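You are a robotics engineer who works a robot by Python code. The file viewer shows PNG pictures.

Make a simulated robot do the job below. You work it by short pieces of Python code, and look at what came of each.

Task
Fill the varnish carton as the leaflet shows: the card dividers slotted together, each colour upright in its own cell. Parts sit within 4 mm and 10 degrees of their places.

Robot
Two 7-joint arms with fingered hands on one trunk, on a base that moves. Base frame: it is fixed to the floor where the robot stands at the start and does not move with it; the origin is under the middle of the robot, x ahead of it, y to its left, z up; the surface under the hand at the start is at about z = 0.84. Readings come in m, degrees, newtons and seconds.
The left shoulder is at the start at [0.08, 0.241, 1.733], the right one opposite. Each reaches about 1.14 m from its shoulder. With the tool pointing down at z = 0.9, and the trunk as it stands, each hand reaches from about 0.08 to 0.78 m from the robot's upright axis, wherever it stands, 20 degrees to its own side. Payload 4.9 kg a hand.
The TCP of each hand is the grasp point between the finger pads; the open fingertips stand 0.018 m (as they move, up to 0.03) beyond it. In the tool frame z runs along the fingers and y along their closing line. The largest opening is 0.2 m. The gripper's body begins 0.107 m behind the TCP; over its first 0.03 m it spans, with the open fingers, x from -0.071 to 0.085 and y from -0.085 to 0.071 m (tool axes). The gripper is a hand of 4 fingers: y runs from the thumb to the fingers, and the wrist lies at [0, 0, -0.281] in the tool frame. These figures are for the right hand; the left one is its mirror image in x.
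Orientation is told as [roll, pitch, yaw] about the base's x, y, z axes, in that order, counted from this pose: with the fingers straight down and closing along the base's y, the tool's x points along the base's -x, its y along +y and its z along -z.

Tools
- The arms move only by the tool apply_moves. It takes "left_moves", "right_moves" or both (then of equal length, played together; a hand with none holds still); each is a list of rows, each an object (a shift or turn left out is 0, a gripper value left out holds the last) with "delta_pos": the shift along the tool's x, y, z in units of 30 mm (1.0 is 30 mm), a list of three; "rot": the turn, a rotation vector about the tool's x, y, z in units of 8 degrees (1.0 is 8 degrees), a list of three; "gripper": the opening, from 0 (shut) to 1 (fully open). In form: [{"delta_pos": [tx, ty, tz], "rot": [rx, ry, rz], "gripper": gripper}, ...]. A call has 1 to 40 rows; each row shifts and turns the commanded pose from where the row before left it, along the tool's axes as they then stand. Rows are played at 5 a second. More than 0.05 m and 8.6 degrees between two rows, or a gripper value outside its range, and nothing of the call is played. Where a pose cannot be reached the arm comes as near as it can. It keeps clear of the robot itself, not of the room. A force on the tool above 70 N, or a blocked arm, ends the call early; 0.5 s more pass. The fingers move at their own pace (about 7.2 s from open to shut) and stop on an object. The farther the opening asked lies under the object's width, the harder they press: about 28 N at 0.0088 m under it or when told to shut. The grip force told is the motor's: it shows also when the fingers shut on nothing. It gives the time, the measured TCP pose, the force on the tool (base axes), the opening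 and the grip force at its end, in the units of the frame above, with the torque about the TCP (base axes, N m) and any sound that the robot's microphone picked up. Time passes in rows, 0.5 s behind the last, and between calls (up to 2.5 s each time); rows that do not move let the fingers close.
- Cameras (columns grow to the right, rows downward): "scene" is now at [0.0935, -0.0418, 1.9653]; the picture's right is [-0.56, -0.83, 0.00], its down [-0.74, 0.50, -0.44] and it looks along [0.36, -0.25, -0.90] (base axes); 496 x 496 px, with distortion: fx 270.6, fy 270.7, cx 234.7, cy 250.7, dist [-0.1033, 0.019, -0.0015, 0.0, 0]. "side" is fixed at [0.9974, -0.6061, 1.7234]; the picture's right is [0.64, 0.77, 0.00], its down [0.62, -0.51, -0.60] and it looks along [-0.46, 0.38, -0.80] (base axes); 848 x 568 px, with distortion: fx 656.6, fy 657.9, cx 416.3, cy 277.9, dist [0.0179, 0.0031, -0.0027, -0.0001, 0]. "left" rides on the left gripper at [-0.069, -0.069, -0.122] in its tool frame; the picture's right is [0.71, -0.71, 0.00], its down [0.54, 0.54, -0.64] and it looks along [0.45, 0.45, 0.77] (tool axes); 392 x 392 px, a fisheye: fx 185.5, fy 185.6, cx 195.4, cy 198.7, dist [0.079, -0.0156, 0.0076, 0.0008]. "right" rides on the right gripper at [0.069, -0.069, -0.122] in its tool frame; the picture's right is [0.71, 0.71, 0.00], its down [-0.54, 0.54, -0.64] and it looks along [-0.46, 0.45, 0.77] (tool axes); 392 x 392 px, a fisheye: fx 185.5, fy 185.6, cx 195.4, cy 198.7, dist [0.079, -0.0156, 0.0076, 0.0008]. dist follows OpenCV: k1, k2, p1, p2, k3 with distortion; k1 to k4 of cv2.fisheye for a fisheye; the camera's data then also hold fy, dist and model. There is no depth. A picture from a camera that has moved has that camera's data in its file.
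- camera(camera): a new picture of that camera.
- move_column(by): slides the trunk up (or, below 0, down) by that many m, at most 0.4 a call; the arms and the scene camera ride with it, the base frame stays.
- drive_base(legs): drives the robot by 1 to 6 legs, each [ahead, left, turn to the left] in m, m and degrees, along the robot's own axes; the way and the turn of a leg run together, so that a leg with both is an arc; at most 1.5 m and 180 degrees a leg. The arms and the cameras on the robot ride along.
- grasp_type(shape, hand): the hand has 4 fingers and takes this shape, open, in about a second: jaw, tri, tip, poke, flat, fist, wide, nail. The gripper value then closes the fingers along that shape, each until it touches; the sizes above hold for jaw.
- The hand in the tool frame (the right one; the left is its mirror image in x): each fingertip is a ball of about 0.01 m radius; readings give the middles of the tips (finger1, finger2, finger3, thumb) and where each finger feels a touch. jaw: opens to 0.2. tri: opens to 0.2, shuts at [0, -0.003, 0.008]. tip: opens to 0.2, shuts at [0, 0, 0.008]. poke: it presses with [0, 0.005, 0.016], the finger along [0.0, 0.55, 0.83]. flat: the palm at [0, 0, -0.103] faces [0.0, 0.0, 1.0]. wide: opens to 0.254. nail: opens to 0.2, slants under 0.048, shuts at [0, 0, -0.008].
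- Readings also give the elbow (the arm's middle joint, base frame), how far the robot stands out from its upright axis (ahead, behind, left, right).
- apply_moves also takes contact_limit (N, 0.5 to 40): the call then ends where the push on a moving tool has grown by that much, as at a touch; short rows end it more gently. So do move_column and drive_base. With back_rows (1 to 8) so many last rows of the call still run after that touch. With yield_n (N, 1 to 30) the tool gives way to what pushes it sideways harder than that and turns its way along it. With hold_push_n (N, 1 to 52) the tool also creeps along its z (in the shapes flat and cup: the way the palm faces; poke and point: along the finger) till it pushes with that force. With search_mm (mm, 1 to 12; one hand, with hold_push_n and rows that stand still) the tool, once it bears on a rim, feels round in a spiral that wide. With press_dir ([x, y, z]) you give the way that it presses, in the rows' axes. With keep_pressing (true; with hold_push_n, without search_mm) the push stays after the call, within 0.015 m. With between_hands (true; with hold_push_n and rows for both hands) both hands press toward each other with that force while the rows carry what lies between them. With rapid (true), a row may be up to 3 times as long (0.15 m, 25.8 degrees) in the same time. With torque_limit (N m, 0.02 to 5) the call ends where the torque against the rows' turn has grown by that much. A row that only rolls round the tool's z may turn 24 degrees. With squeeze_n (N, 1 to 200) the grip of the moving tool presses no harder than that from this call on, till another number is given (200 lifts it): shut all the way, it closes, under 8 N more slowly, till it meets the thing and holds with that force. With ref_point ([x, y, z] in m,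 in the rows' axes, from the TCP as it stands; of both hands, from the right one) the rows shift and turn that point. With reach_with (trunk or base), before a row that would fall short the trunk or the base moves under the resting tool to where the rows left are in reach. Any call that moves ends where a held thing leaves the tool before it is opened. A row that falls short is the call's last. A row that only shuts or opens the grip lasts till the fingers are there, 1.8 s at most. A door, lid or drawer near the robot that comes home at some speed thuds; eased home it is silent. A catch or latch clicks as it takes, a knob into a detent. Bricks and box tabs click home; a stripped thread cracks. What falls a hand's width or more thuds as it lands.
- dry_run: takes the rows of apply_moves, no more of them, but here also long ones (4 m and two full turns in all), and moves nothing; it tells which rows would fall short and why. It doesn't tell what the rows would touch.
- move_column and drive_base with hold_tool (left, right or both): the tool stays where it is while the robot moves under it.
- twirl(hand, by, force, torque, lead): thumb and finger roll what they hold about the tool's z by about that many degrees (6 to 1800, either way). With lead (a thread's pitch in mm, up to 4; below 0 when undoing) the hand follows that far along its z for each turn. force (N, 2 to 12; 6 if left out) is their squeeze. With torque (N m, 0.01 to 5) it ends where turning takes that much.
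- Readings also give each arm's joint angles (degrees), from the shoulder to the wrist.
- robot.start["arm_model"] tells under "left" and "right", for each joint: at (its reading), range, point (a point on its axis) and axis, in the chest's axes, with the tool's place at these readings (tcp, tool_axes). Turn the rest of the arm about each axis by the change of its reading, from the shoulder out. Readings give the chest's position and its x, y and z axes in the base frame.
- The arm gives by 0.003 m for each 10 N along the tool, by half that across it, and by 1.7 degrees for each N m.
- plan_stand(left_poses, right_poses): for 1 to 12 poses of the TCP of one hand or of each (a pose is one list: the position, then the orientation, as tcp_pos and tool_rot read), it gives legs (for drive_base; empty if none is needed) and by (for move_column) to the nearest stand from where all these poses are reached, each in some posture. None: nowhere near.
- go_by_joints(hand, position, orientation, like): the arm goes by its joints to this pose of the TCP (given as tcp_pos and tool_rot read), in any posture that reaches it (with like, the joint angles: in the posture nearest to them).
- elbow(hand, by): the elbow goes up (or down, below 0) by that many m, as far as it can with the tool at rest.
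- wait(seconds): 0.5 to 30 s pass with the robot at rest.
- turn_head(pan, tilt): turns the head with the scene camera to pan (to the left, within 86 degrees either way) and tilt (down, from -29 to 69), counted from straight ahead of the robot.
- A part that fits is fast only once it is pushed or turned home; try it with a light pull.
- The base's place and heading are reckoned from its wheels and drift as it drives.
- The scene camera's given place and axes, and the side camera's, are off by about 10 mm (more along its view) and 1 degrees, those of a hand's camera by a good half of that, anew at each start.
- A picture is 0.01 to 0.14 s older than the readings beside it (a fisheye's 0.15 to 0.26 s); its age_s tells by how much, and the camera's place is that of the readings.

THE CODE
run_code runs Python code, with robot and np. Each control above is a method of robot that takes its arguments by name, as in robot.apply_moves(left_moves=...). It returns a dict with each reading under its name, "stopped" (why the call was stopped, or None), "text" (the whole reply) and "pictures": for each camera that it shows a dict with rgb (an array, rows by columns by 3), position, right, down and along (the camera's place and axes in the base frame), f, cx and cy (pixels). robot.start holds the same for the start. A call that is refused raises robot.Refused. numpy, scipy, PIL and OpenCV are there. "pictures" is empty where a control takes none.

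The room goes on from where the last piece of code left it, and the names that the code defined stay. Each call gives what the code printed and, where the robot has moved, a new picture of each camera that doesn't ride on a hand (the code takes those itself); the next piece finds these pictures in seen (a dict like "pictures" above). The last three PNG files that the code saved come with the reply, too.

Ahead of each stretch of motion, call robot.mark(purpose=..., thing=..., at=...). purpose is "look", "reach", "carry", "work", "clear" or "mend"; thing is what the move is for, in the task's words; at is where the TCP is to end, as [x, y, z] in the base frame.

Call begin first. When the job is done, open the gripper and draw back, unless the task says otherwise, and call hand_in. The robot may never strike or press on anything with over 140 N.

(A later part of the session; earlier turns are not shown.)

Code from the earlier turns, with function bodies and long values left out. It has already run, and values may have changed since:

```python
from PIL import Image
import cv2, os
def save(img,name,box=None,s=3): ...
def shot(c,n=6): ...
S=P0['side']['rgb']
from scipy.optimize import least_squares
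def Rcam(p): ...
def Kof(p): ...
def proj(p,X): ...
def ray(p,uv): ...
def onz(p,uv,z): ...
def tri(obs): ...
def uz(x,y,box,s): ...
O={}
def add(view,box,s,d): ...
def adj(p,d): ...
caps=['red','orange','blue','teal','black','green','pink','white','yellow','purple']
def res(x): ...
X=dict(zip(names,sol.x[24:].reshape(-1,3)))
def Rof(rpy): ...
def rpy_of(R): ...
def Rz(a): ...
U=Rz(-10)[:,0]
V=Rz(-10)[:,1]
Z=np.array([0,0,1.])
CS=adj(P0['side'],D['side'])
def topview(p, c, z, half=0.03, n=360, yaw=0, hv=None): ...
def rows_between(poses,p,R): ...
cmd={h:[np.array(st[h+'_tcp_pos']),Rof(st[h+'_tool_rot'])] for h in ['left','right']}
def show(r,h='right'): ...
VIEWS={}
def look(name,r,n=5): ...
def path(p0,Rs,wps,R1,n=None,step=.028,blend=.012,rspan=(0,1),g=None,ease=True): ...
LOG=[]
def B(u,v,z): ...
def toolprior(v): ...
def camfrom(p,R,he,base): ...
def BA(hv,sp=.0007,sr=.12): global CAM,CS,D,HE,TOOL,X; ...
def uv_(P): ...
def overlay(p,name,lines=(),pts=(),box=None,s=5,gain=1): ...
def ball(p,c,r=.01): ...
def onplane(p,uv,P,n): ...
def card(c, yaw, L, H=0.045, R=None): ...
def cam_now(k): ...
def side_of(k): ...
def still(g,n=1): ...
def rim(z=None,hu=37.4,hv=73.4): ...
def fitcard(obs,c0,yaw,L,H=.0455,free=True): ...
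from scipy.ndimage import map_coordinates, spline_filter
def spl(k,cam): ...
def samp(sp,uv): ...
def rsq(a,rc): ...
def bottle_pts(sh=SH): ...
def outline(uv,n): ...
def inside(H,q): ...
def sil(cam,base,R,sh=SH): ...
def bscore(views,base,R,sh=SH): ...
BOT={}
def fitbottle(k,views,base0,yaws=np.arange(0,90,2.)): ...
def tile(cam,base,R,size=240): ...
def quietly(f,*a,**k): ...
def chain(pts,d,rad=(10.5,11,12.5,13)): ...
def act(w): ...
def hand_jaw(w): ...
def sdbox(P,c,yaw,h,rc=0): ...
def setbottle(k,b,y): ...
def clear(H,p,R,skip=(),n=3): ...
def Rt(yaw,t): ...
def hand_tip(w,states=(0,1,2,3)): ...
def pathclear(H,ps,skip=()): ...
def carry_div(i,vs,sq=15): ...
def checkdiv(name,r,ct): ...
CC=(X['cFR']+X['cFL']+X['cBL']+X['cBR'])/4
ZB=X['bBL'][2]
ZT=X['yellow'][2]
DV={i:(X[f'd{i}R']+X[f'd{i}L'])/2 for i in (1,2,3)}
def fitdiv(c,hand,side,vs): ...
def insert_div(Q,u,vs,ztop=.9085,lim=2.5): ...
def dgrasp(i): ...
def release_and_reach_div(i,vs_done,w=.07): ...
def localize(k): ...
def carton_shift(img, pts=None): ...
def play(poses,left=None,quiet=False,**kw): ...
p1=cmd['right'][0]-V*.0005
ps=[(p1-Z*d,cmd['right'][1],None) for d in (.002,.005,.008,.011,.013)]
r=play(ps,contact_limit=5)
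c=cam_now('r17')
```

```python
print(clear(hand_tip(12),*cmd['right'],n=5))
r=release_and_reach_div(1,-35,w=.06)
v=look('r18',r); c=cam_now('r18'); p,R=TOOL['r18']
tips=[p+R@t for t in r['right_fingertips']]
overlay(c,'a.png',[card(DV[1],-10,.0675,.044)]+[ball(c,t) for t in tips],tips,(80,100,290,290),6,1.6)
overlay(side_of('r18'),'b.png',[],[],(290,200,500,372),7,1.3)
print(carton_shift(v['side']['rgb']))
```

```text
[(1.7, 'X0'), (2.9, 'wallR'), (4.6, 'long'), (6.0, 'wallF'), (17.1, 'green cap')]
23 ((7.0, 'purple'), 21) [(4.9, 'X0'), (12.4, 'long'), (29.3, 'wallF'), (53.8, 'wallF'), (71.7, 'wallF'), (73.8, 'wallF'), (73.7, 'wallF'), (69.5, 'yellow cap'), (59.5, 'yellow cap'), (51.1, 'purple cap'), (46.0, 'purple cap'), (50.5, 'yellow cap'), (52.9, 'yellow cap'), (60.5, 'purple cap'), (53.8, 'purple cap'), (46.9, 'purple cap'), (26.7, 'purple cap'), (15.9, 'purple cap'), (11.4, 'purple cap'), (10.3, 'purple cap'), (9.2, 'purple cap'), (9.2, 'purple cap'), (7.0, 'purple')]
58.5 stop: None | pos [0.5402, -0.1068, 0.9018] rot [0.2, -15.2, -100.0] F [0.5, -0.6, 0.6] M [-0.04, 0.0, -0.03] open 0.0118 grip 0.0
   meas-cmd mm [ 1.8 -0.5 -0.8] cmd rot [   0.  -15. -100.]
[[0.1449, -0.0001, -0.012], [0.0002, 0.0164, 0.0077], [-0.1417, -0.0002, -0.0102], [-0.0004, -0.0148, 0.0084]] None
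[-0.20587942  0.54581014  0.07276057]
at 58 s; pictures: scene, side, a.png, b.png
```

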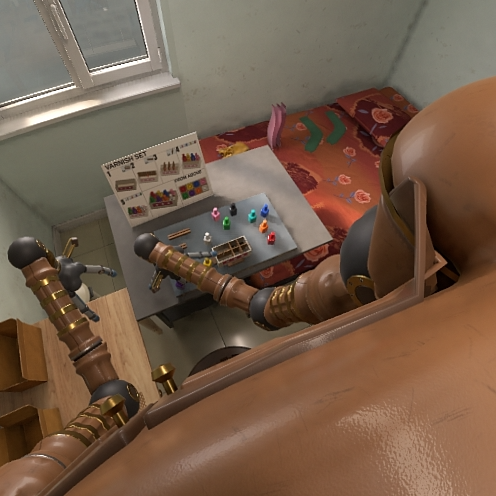

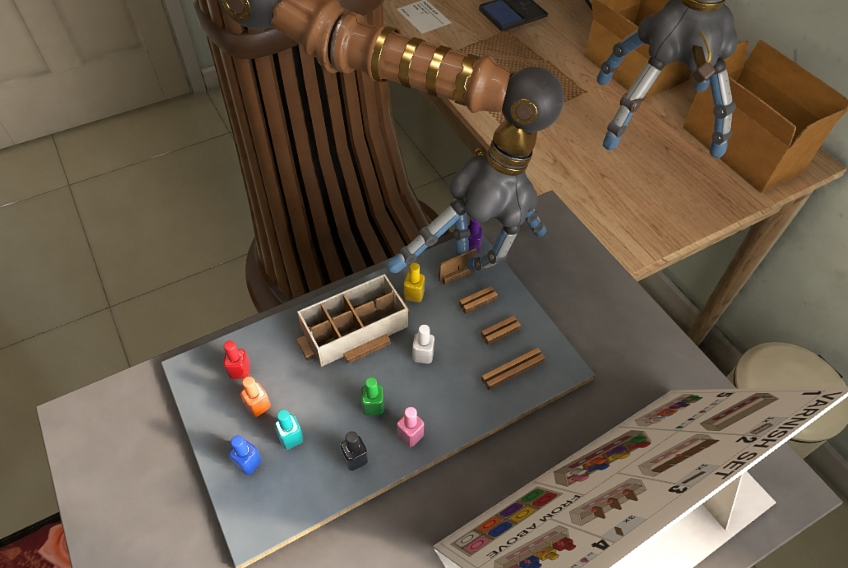

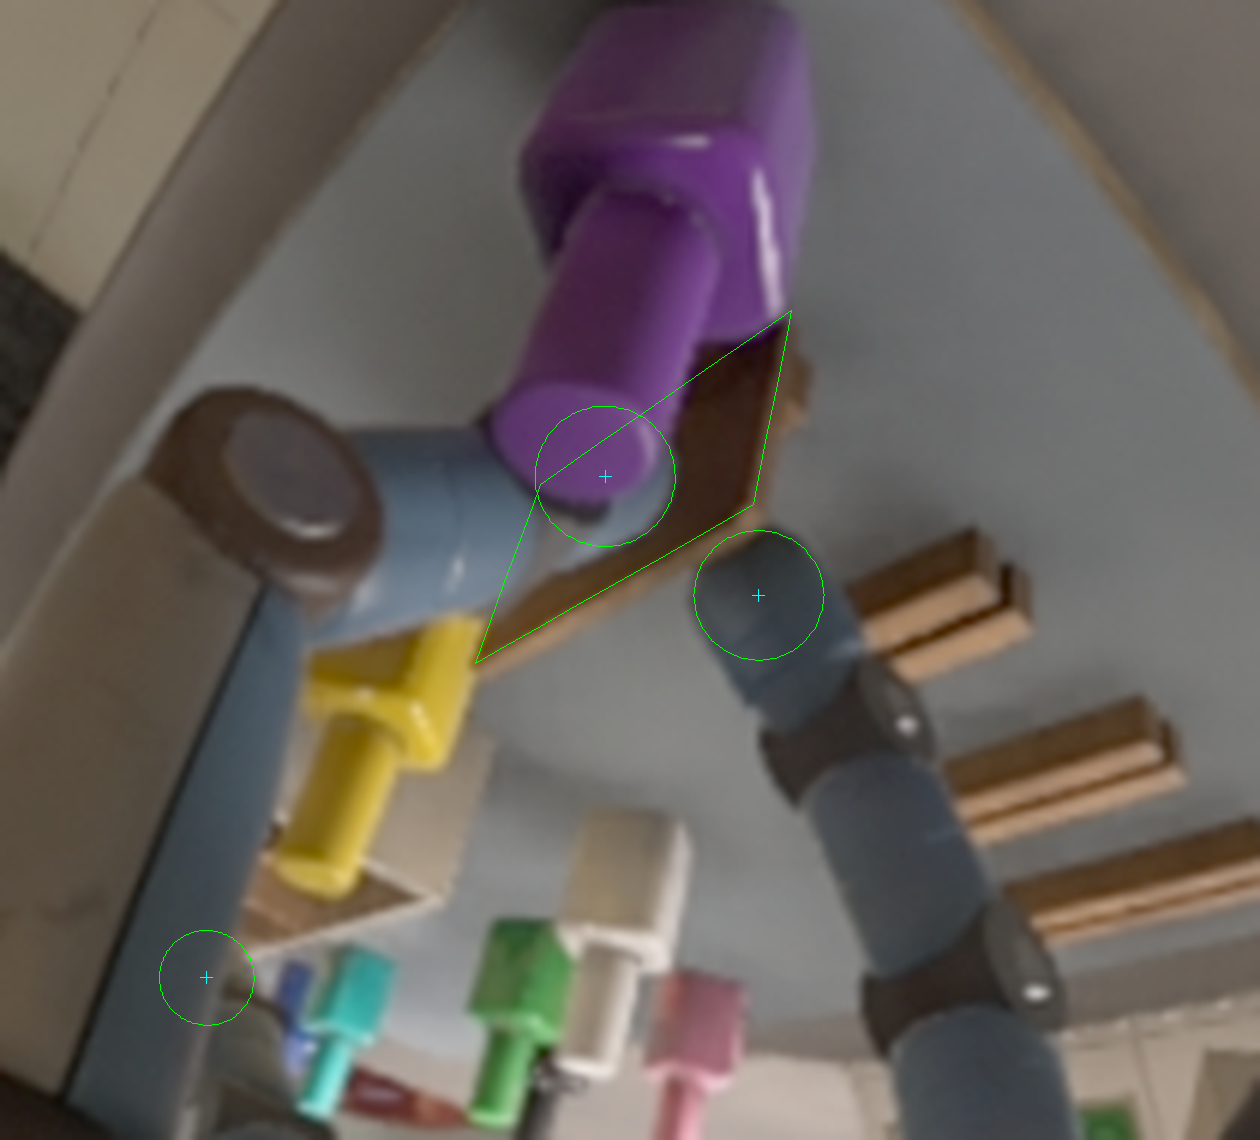

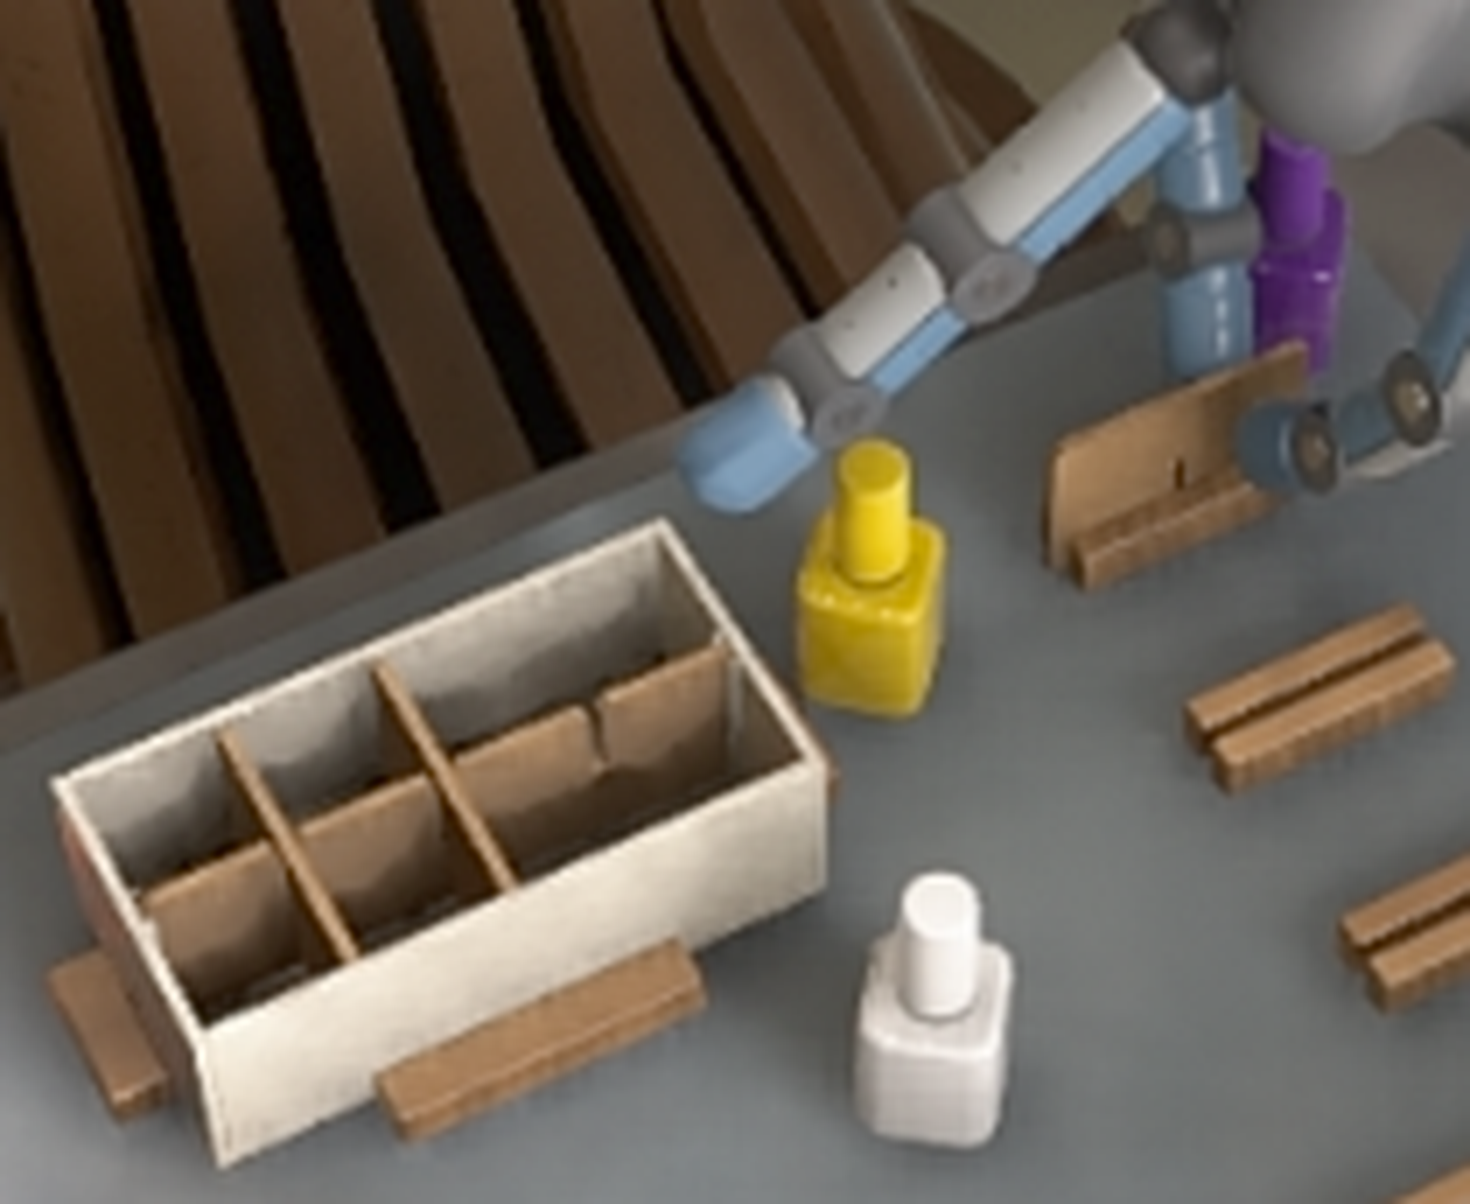

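```python
print(LOG[-1]['text'][-900:]); print(LOG[-2]['text'][-500:])
b0=onz(c,uz(575,440,(80,100),6),ZT); print(uv_(b0))
b,y,x=fitbottle('purple',[('r18',c)],np.r_[b0[:2],ZB]); print(uv_(b),y,x)
im=np.hstack([tile(c,b,Rz(y),600),tile(side_of('r18'),b,Rz(y),600)]); Image.fromarray(im).save('a.png')
save(v['p']['rgb'],'b.png',None,3)
setbottle('purple',b,y); print(clear(hand_tip(12,(0,)),p,R,['D1'],5))
d=np.abs(v['side']['rgb'].astype(int)-VIEWS['r17']['side']['rgb']).clip(0,85)*3
save(d.astype(np.uint8),'c.png',(150,180,620,520),3)
```

```text
.1097, 0.0078]]
left_joint angles: [-23.3, 10.3, 24.4, 102.0, -4.1, -111.0, 87.7]
left_elbow: [0.1945, 0.2054, 1.2306]
right_tcp_pos: [0.5402, -0.1068, 0.9018]
right_tool_rot: [0.2, -15.2, -100.0]
right_ft_force: [0.5, -0.6, 0.6]
right_moment: [-0.04, 0.0, -0.03]
right_opening: 0.0118
right_finger_force: 0.0
right_shape: tip
right_fingertips: [[0.1449, -0.0001, -0.012], [0.0002, 0.0164, 0.0077], [-0.1417, -0.0002, -0.0102], [-0.0004, -0.0148, 0.0084]]
right_joint angles: [-6.0, 8.0, -20.7, 81.3, -9.6, -97.4, 35.9]
right_elbow: [0.1767, -0.2163, 1.2259]
right joints allow a turn about the tool's z of: [140.0, -210.0]
trunk travel left (down, up): [-0.681, 0.159]
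robot x, y, heading: [0.0023, 0.0042, -0.1]
stands out: [0.72, 0.3, 0.344, 0.326]
chest position: [0.0053, 0.0005, 1.6641]
chest axes: [[1.0, 0.0, -0.0034], [0.0, 1.0, -0.0003], [0.0034, 0.0003, 1.0]]
head pan, tilt: [-34.2, 63.8]
[-0.1431, -0.0005, -0.0093], [-0.0004, -0.0148, 0.0084]]
right_joint angles: [7.1, -14.3, 6.8, 104.7, 2.6, -74.3, -93.6]
right_elbow: [0.0089, -0.2365, 1.221]
right joints allow a turn about the tool's z of: [280.0, -80.0]
trunk travel left (down, up): [-0.681, 0.159]
robot x, y, heading: [0.0023, 0.0042, -0.1]
stands out: [0.719, 0.3, 0.343, 0.422]
chest position: [0.0051, -0.0003, 1.663]
chest axes: [[1.0, 0.0, -0.0026], [0.0, 1.0, 0.0003], [0.0026, -0.0003, 1.0]]
head pan, tilt: [-34.2, 63.8]
[-49.4 244.4 928.4]
[-49.2 244.9 855.6] 40.8957206705636 [0.2310336  0.41884074 0.29857356]
[(5.6, 'purple cap'), (6.1, 'purple'), (25.1, 'table'), (25.9, 'yellow cap'), (29.1, 'board')]
at 58 s; pictures: a.png, b.png, c.png
```

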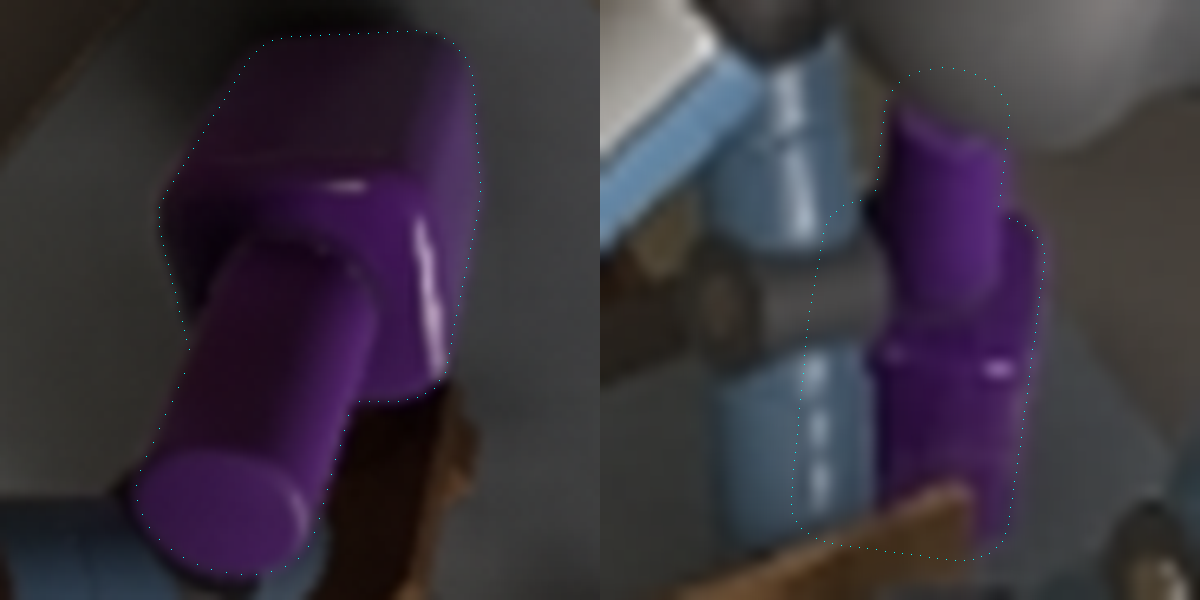

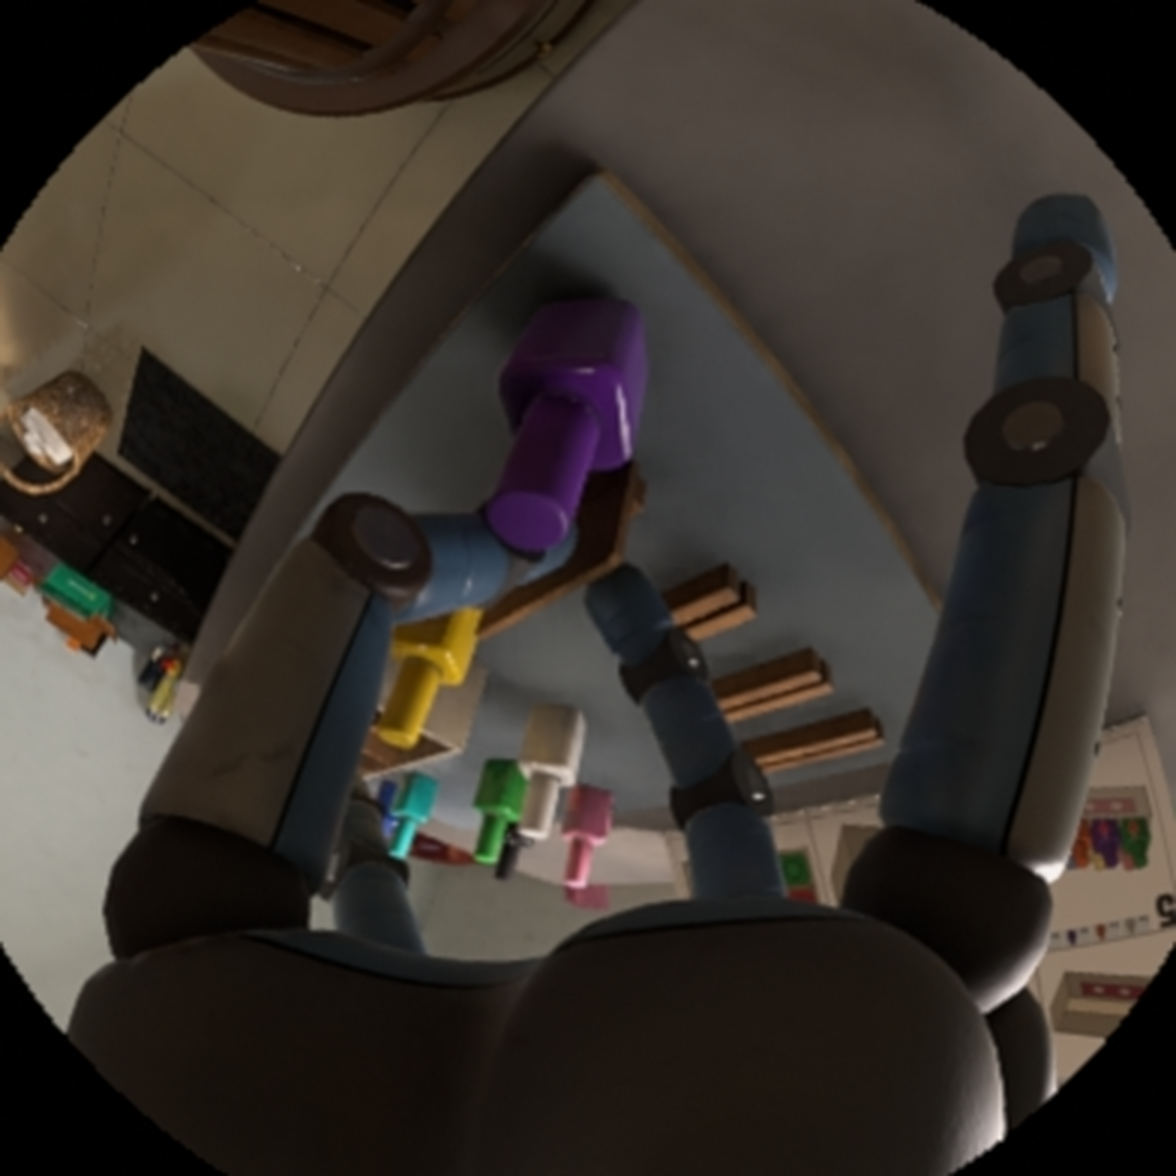

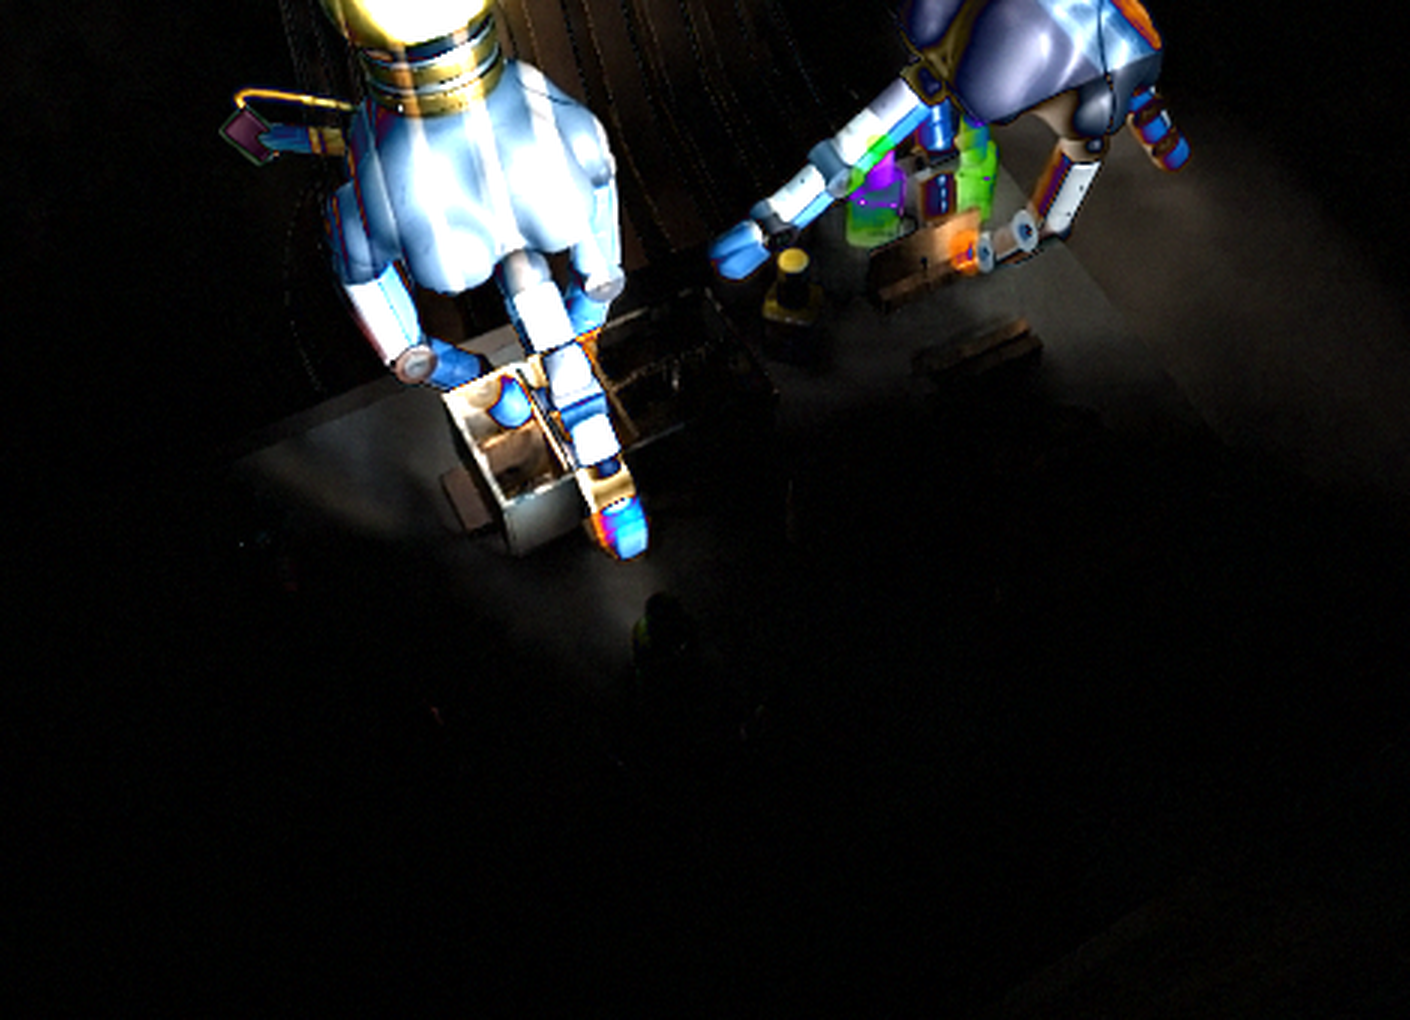

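```python
BOT['purple']=(b,y); X['purple']=np.r_[b[:2],ZT]
print(uv_(onplane(CS,uz(603,762,(290,200),7),CC+U*.0018,U)))
ps,ct=carry_div(1,37.3+1.5)
print([clear(hand_tip(3,(0,1) if j<3 else (0,1,2,3)),q[0],q[1],n=1)[0] for j,q in enumerate(ps)])
r=play(ps,squeeze_n=15); print(r['right_fingertips'],r.get('right_touch'))
checkdiv('r19',r,ct)
```

```text
[  1.8  37.8 883.9]
18 ((7.1, 'wallB'), 16)
[(4.6, 'purple cap'), (5.6, 'purple cap'), (9.1, 'purple cap'), (7.3, 'yellow cap'), (16.8, 'purple cap'), (28.9, 'purple cap'), (47.6, 'purple cap'), (54.0, 'purple cap'), (37.8, 'purple cap'), (26.9, 'purple cap'), (26.6, 'purple cap'), (37.3, 'purple cap'), (50.4, 'yellow cap'), (50.0, 'yellow cap'), (49.8, 'yellow cap'), (50.0, 'yellow cap'), (53.9, 'yellow cap'), (63.3, 'yellow cap'), (57.1, 'wallF'), (44.9, 'wallF'), (40.7, 'wallF'), (40.7, 'wallF')]
63.8 stop: None | pos [0.5038, -0.2783, 0.9616] rot [0.0, -15.0, -10.4] F [0.2, -0.7, -0.9] M [0.03, -0.01, 0.0] open 0.0008 grip 14.7
   meas-cmd mm [0.5 0.8 0.4] cmd rot [  0. -15. -10.]
[[0.1196, 0.0002, 0.0044], [-0.0007, 0.0083, 0.0067], [-0.1162, 0.0002, 0.006], [0.0006, -0.0076, 0.0073]] [None, [-0.0005, 0.0015, 0.0072], None, [-0.0001, -0.0005, 0.0074]]
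[-18.6  37.6 961.7] [-19.1  37.6 961.2] [ -0.04261984 -15.02907952 -10.40686644]
at 64 s; pictures: scene, side, a.png, b.png, c.png
```

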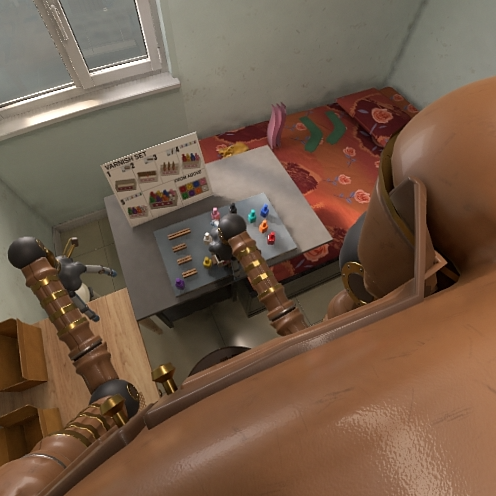

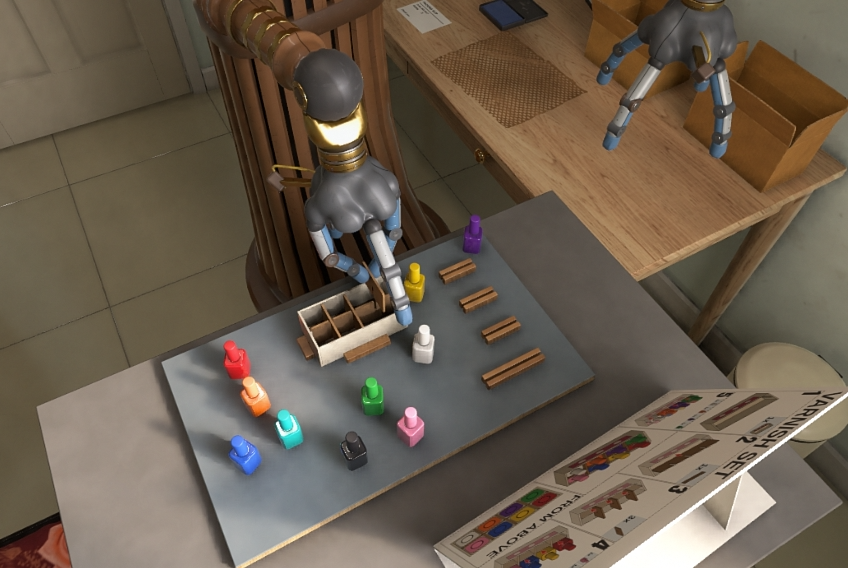

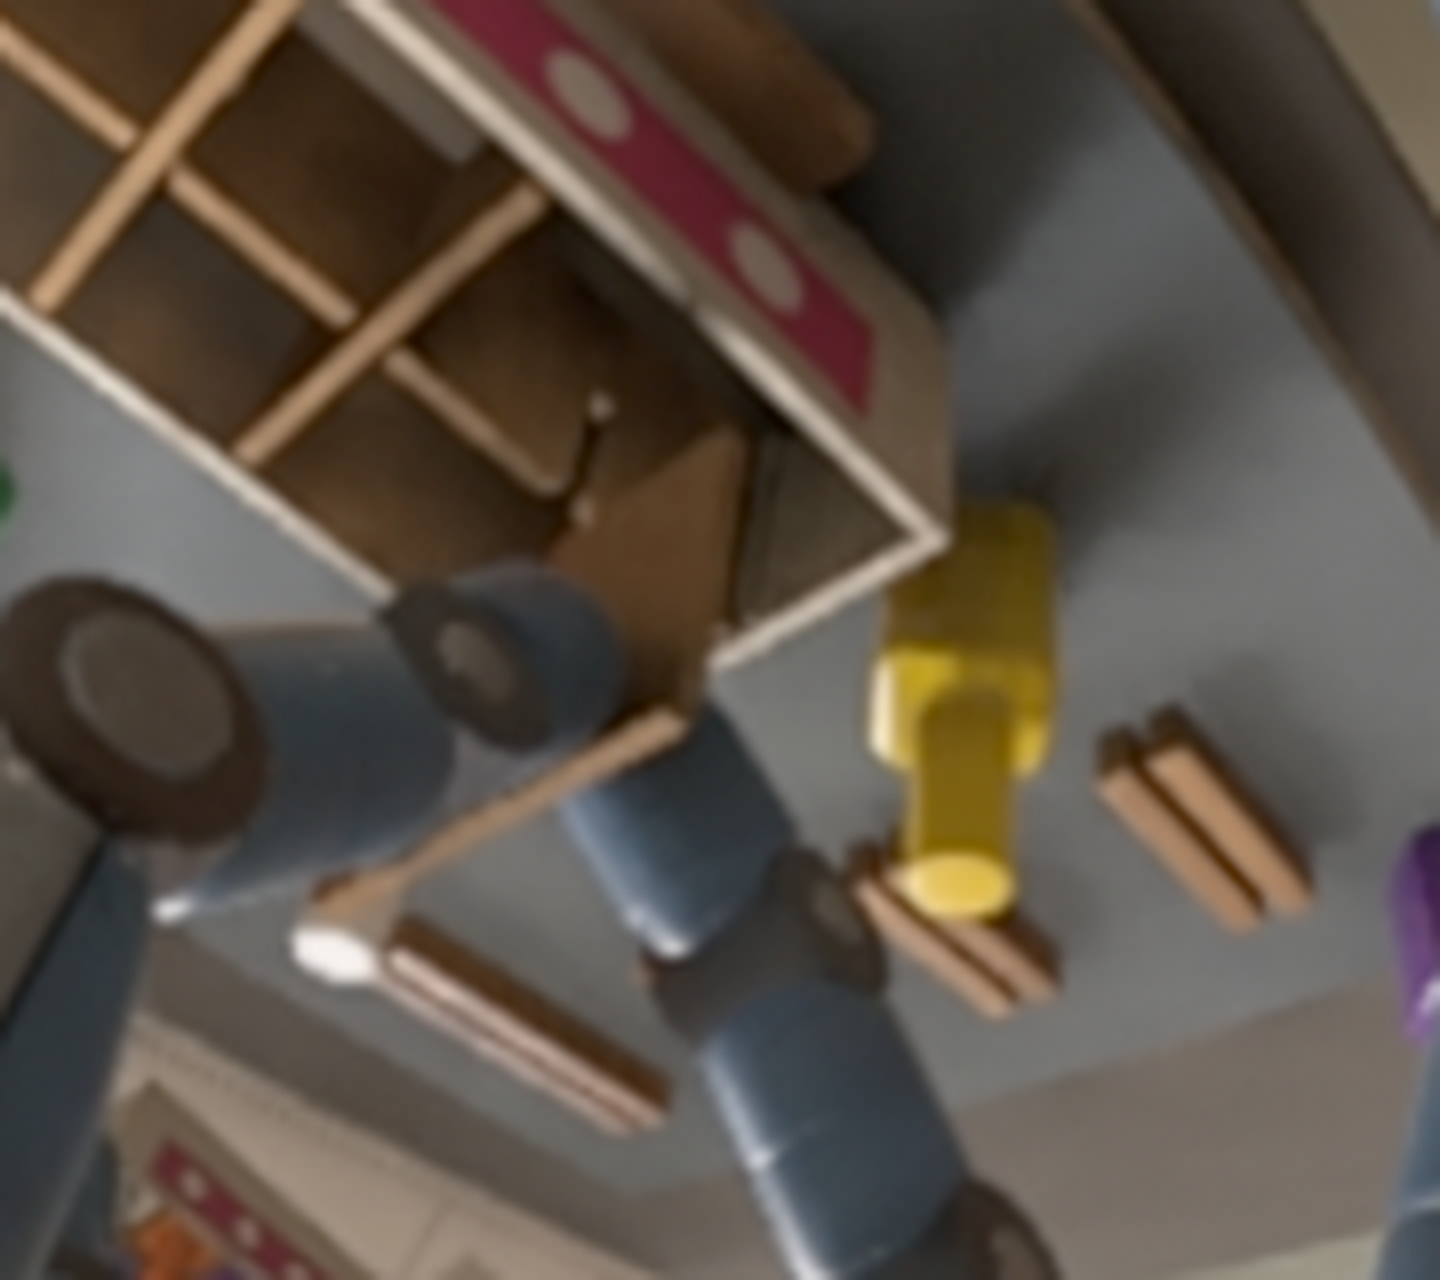

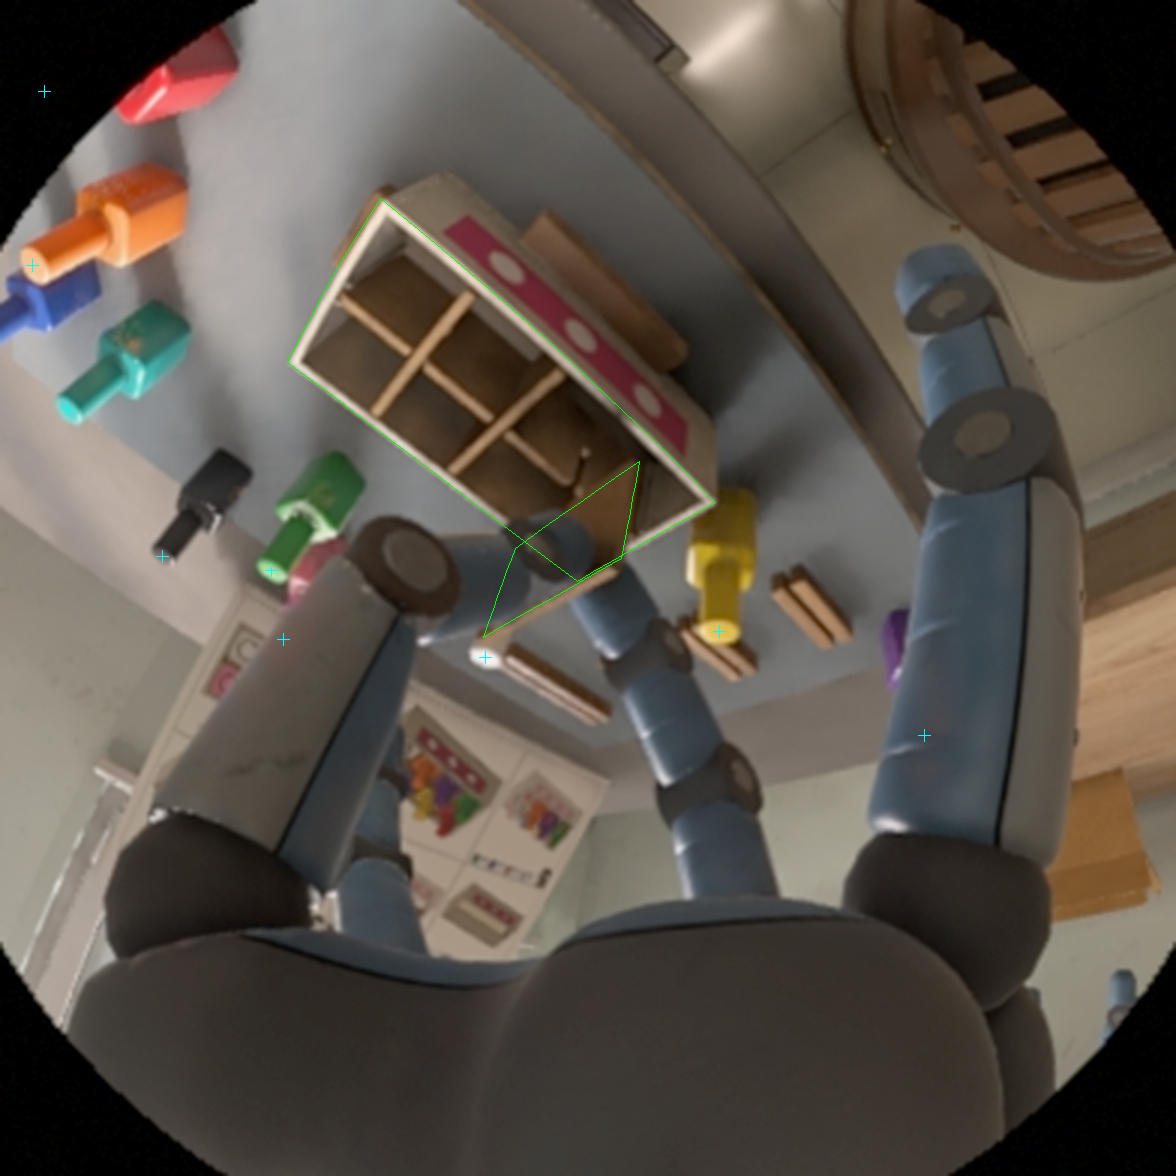

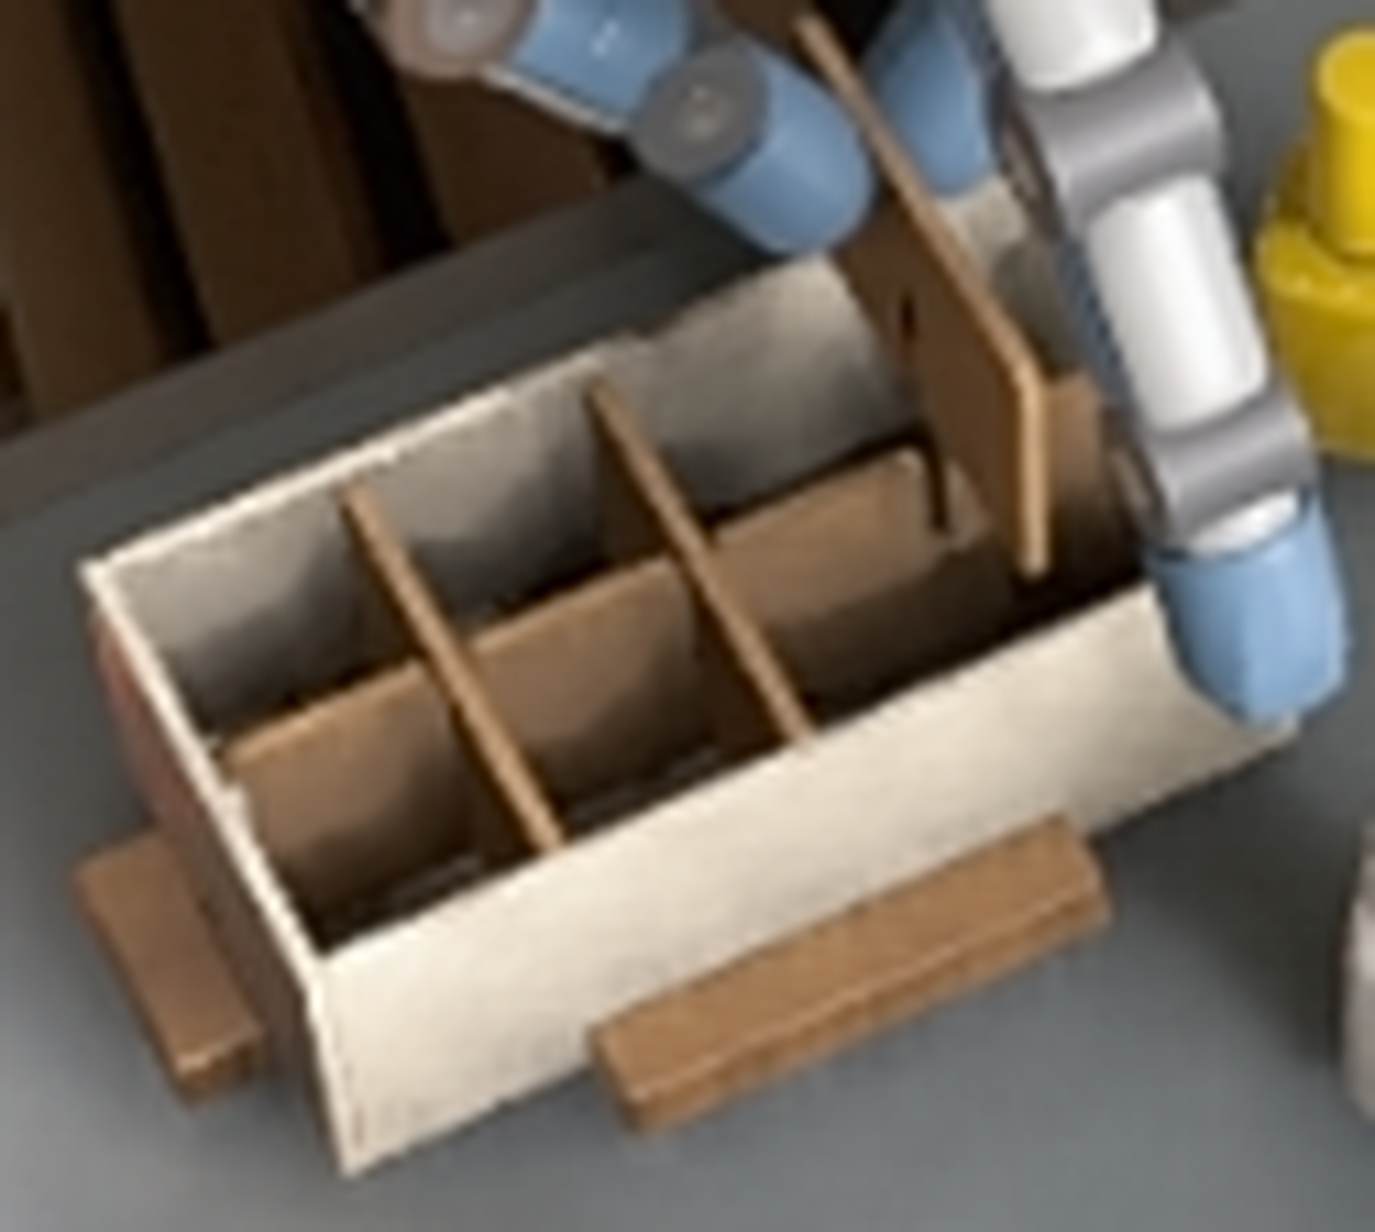

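```python
add('r19',(120,100),8,dict(yellow=(960,885),white=(333,953)))
add('r19',(0,0),3,dict(orange=(35,264),teal=(70,409),green=(272,572),bBL=(595,747)))
del O['bBL']['r19']
c=localize('r19')
Q=fitdiv(c,[((0,1,0),(675,720)),((0,-1,0),(315,912)),((0,1,1),(737,432))],[((0,1,0),(805,18)),((0,-1,0),(1030,378)),((0,-1,1),(1033,573))],37.5)
print('slot',[uv_(onplane(c,uz(*q,(120,100),8),CC+U*.0005,U)) for q in [(600,405)]],uv_(onplane(CS,uz(940,530,(290,260),11),CC+U*.0018,U)))
print('cross',[uv_(onz(c,uz(*q,(120,100),8),CC[2]-.002)) for q in [(40,305),(155,155),(245,457),(375,340),(535,198),(548,482)]])
print('cross side',[uv_(onz(CS,uz(*q,(290,260),11),CC[2]-.002)) for q in [(352,490),(550,840),(600,385),(800,735)]])
print(carton_shift(VIEWS['r19']['side']['rgb']))
```

```text
loc [-0.1 -0.1  0.3] [-0.   0.   0.4  0.   0.1 -0.7 -0.1  0.3 -0.3 -0. ] [-18.7  37.5 962. ] [-19.1  37.6 961.2]
res [ 0.2 -0.1 -0.  -0.1 -0.2  0.2 -0.3 -0.3  0.1  0.2  0.1  0. ] rot [ 1.58  0.99 -0.05] L,H 0.06672006131396405 0.04554353412686768
[[ 34.2  37.2 962. ]
 [-32.5  37.2 963.9]
 [-33.8  36.5 918.4]
 [ 32.9  36.4 916.5]]
slot [array([  0.5,  36.8, 881.5])] [  1.8  36.7 886.6]
cross [array([ 34. , -35.8, 903.6]), array([  0.9, -35.5, 903.6]), array([ 33.2,   0.9, 903.6]), array([  1.6,   1.8, 903.6]), array([-30.4,   2.3, 903.6]), array([  1.3,  33. , 903.6])]
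cross side [array([-32.4, -35.5, 903.6]), array([ 31.7, -35.7, 903.6]), array([-31.9,   1.8, 903.6]), array([ 33. ,   0.6, 903.6])]
[-0.16079448  0.39154158  0.07102874]
at 64 s; pictures: none, as the robot has not moved
```

```python
r=insert_div(Q,.4,36.7,ztop=.9115,lim=4)
v=look('r20',r); c=cam_now('r20')
overlay(c,'a.png',[],[],(100,90,320,280),5,1.4)
overlay(side_of('r20'),'c.png',[],[],(290,240,450,380),7,1.2)
```

```text
[-0.4 -0.5 -0.5] [  1.02814834 -16.57870345 -10.23424379] [(0.2, 'wallL'), (2.5, 'X0'), (4.8, 'wallF')]
66.9 stop: None | pos [0.5029, -0.2805, 0.9092] rot [0.5, -16.8, -10.1] F [-1.1, 0.6, 0.3] M [0.0, -0.01, 0.01] open 0.0008 grip 14.8
   meas-cmd mm [ 0.1 -1.  -0. ] cmd rot [  1.  -16.6 -10.2]
[[0.1196, 0.0002, 0.0044], [-0.0007, 0.0083, 0.0067], [-0.1162, 0.0002, 0.006], [0.0006, -0.0076, 0.0073]] [None, [0.0001, 0.0016, 0.0069], None, [-0.0001, -0.0006, 0.0078]]
at 67 s; pictures: scene, side, a.png, c.png
```

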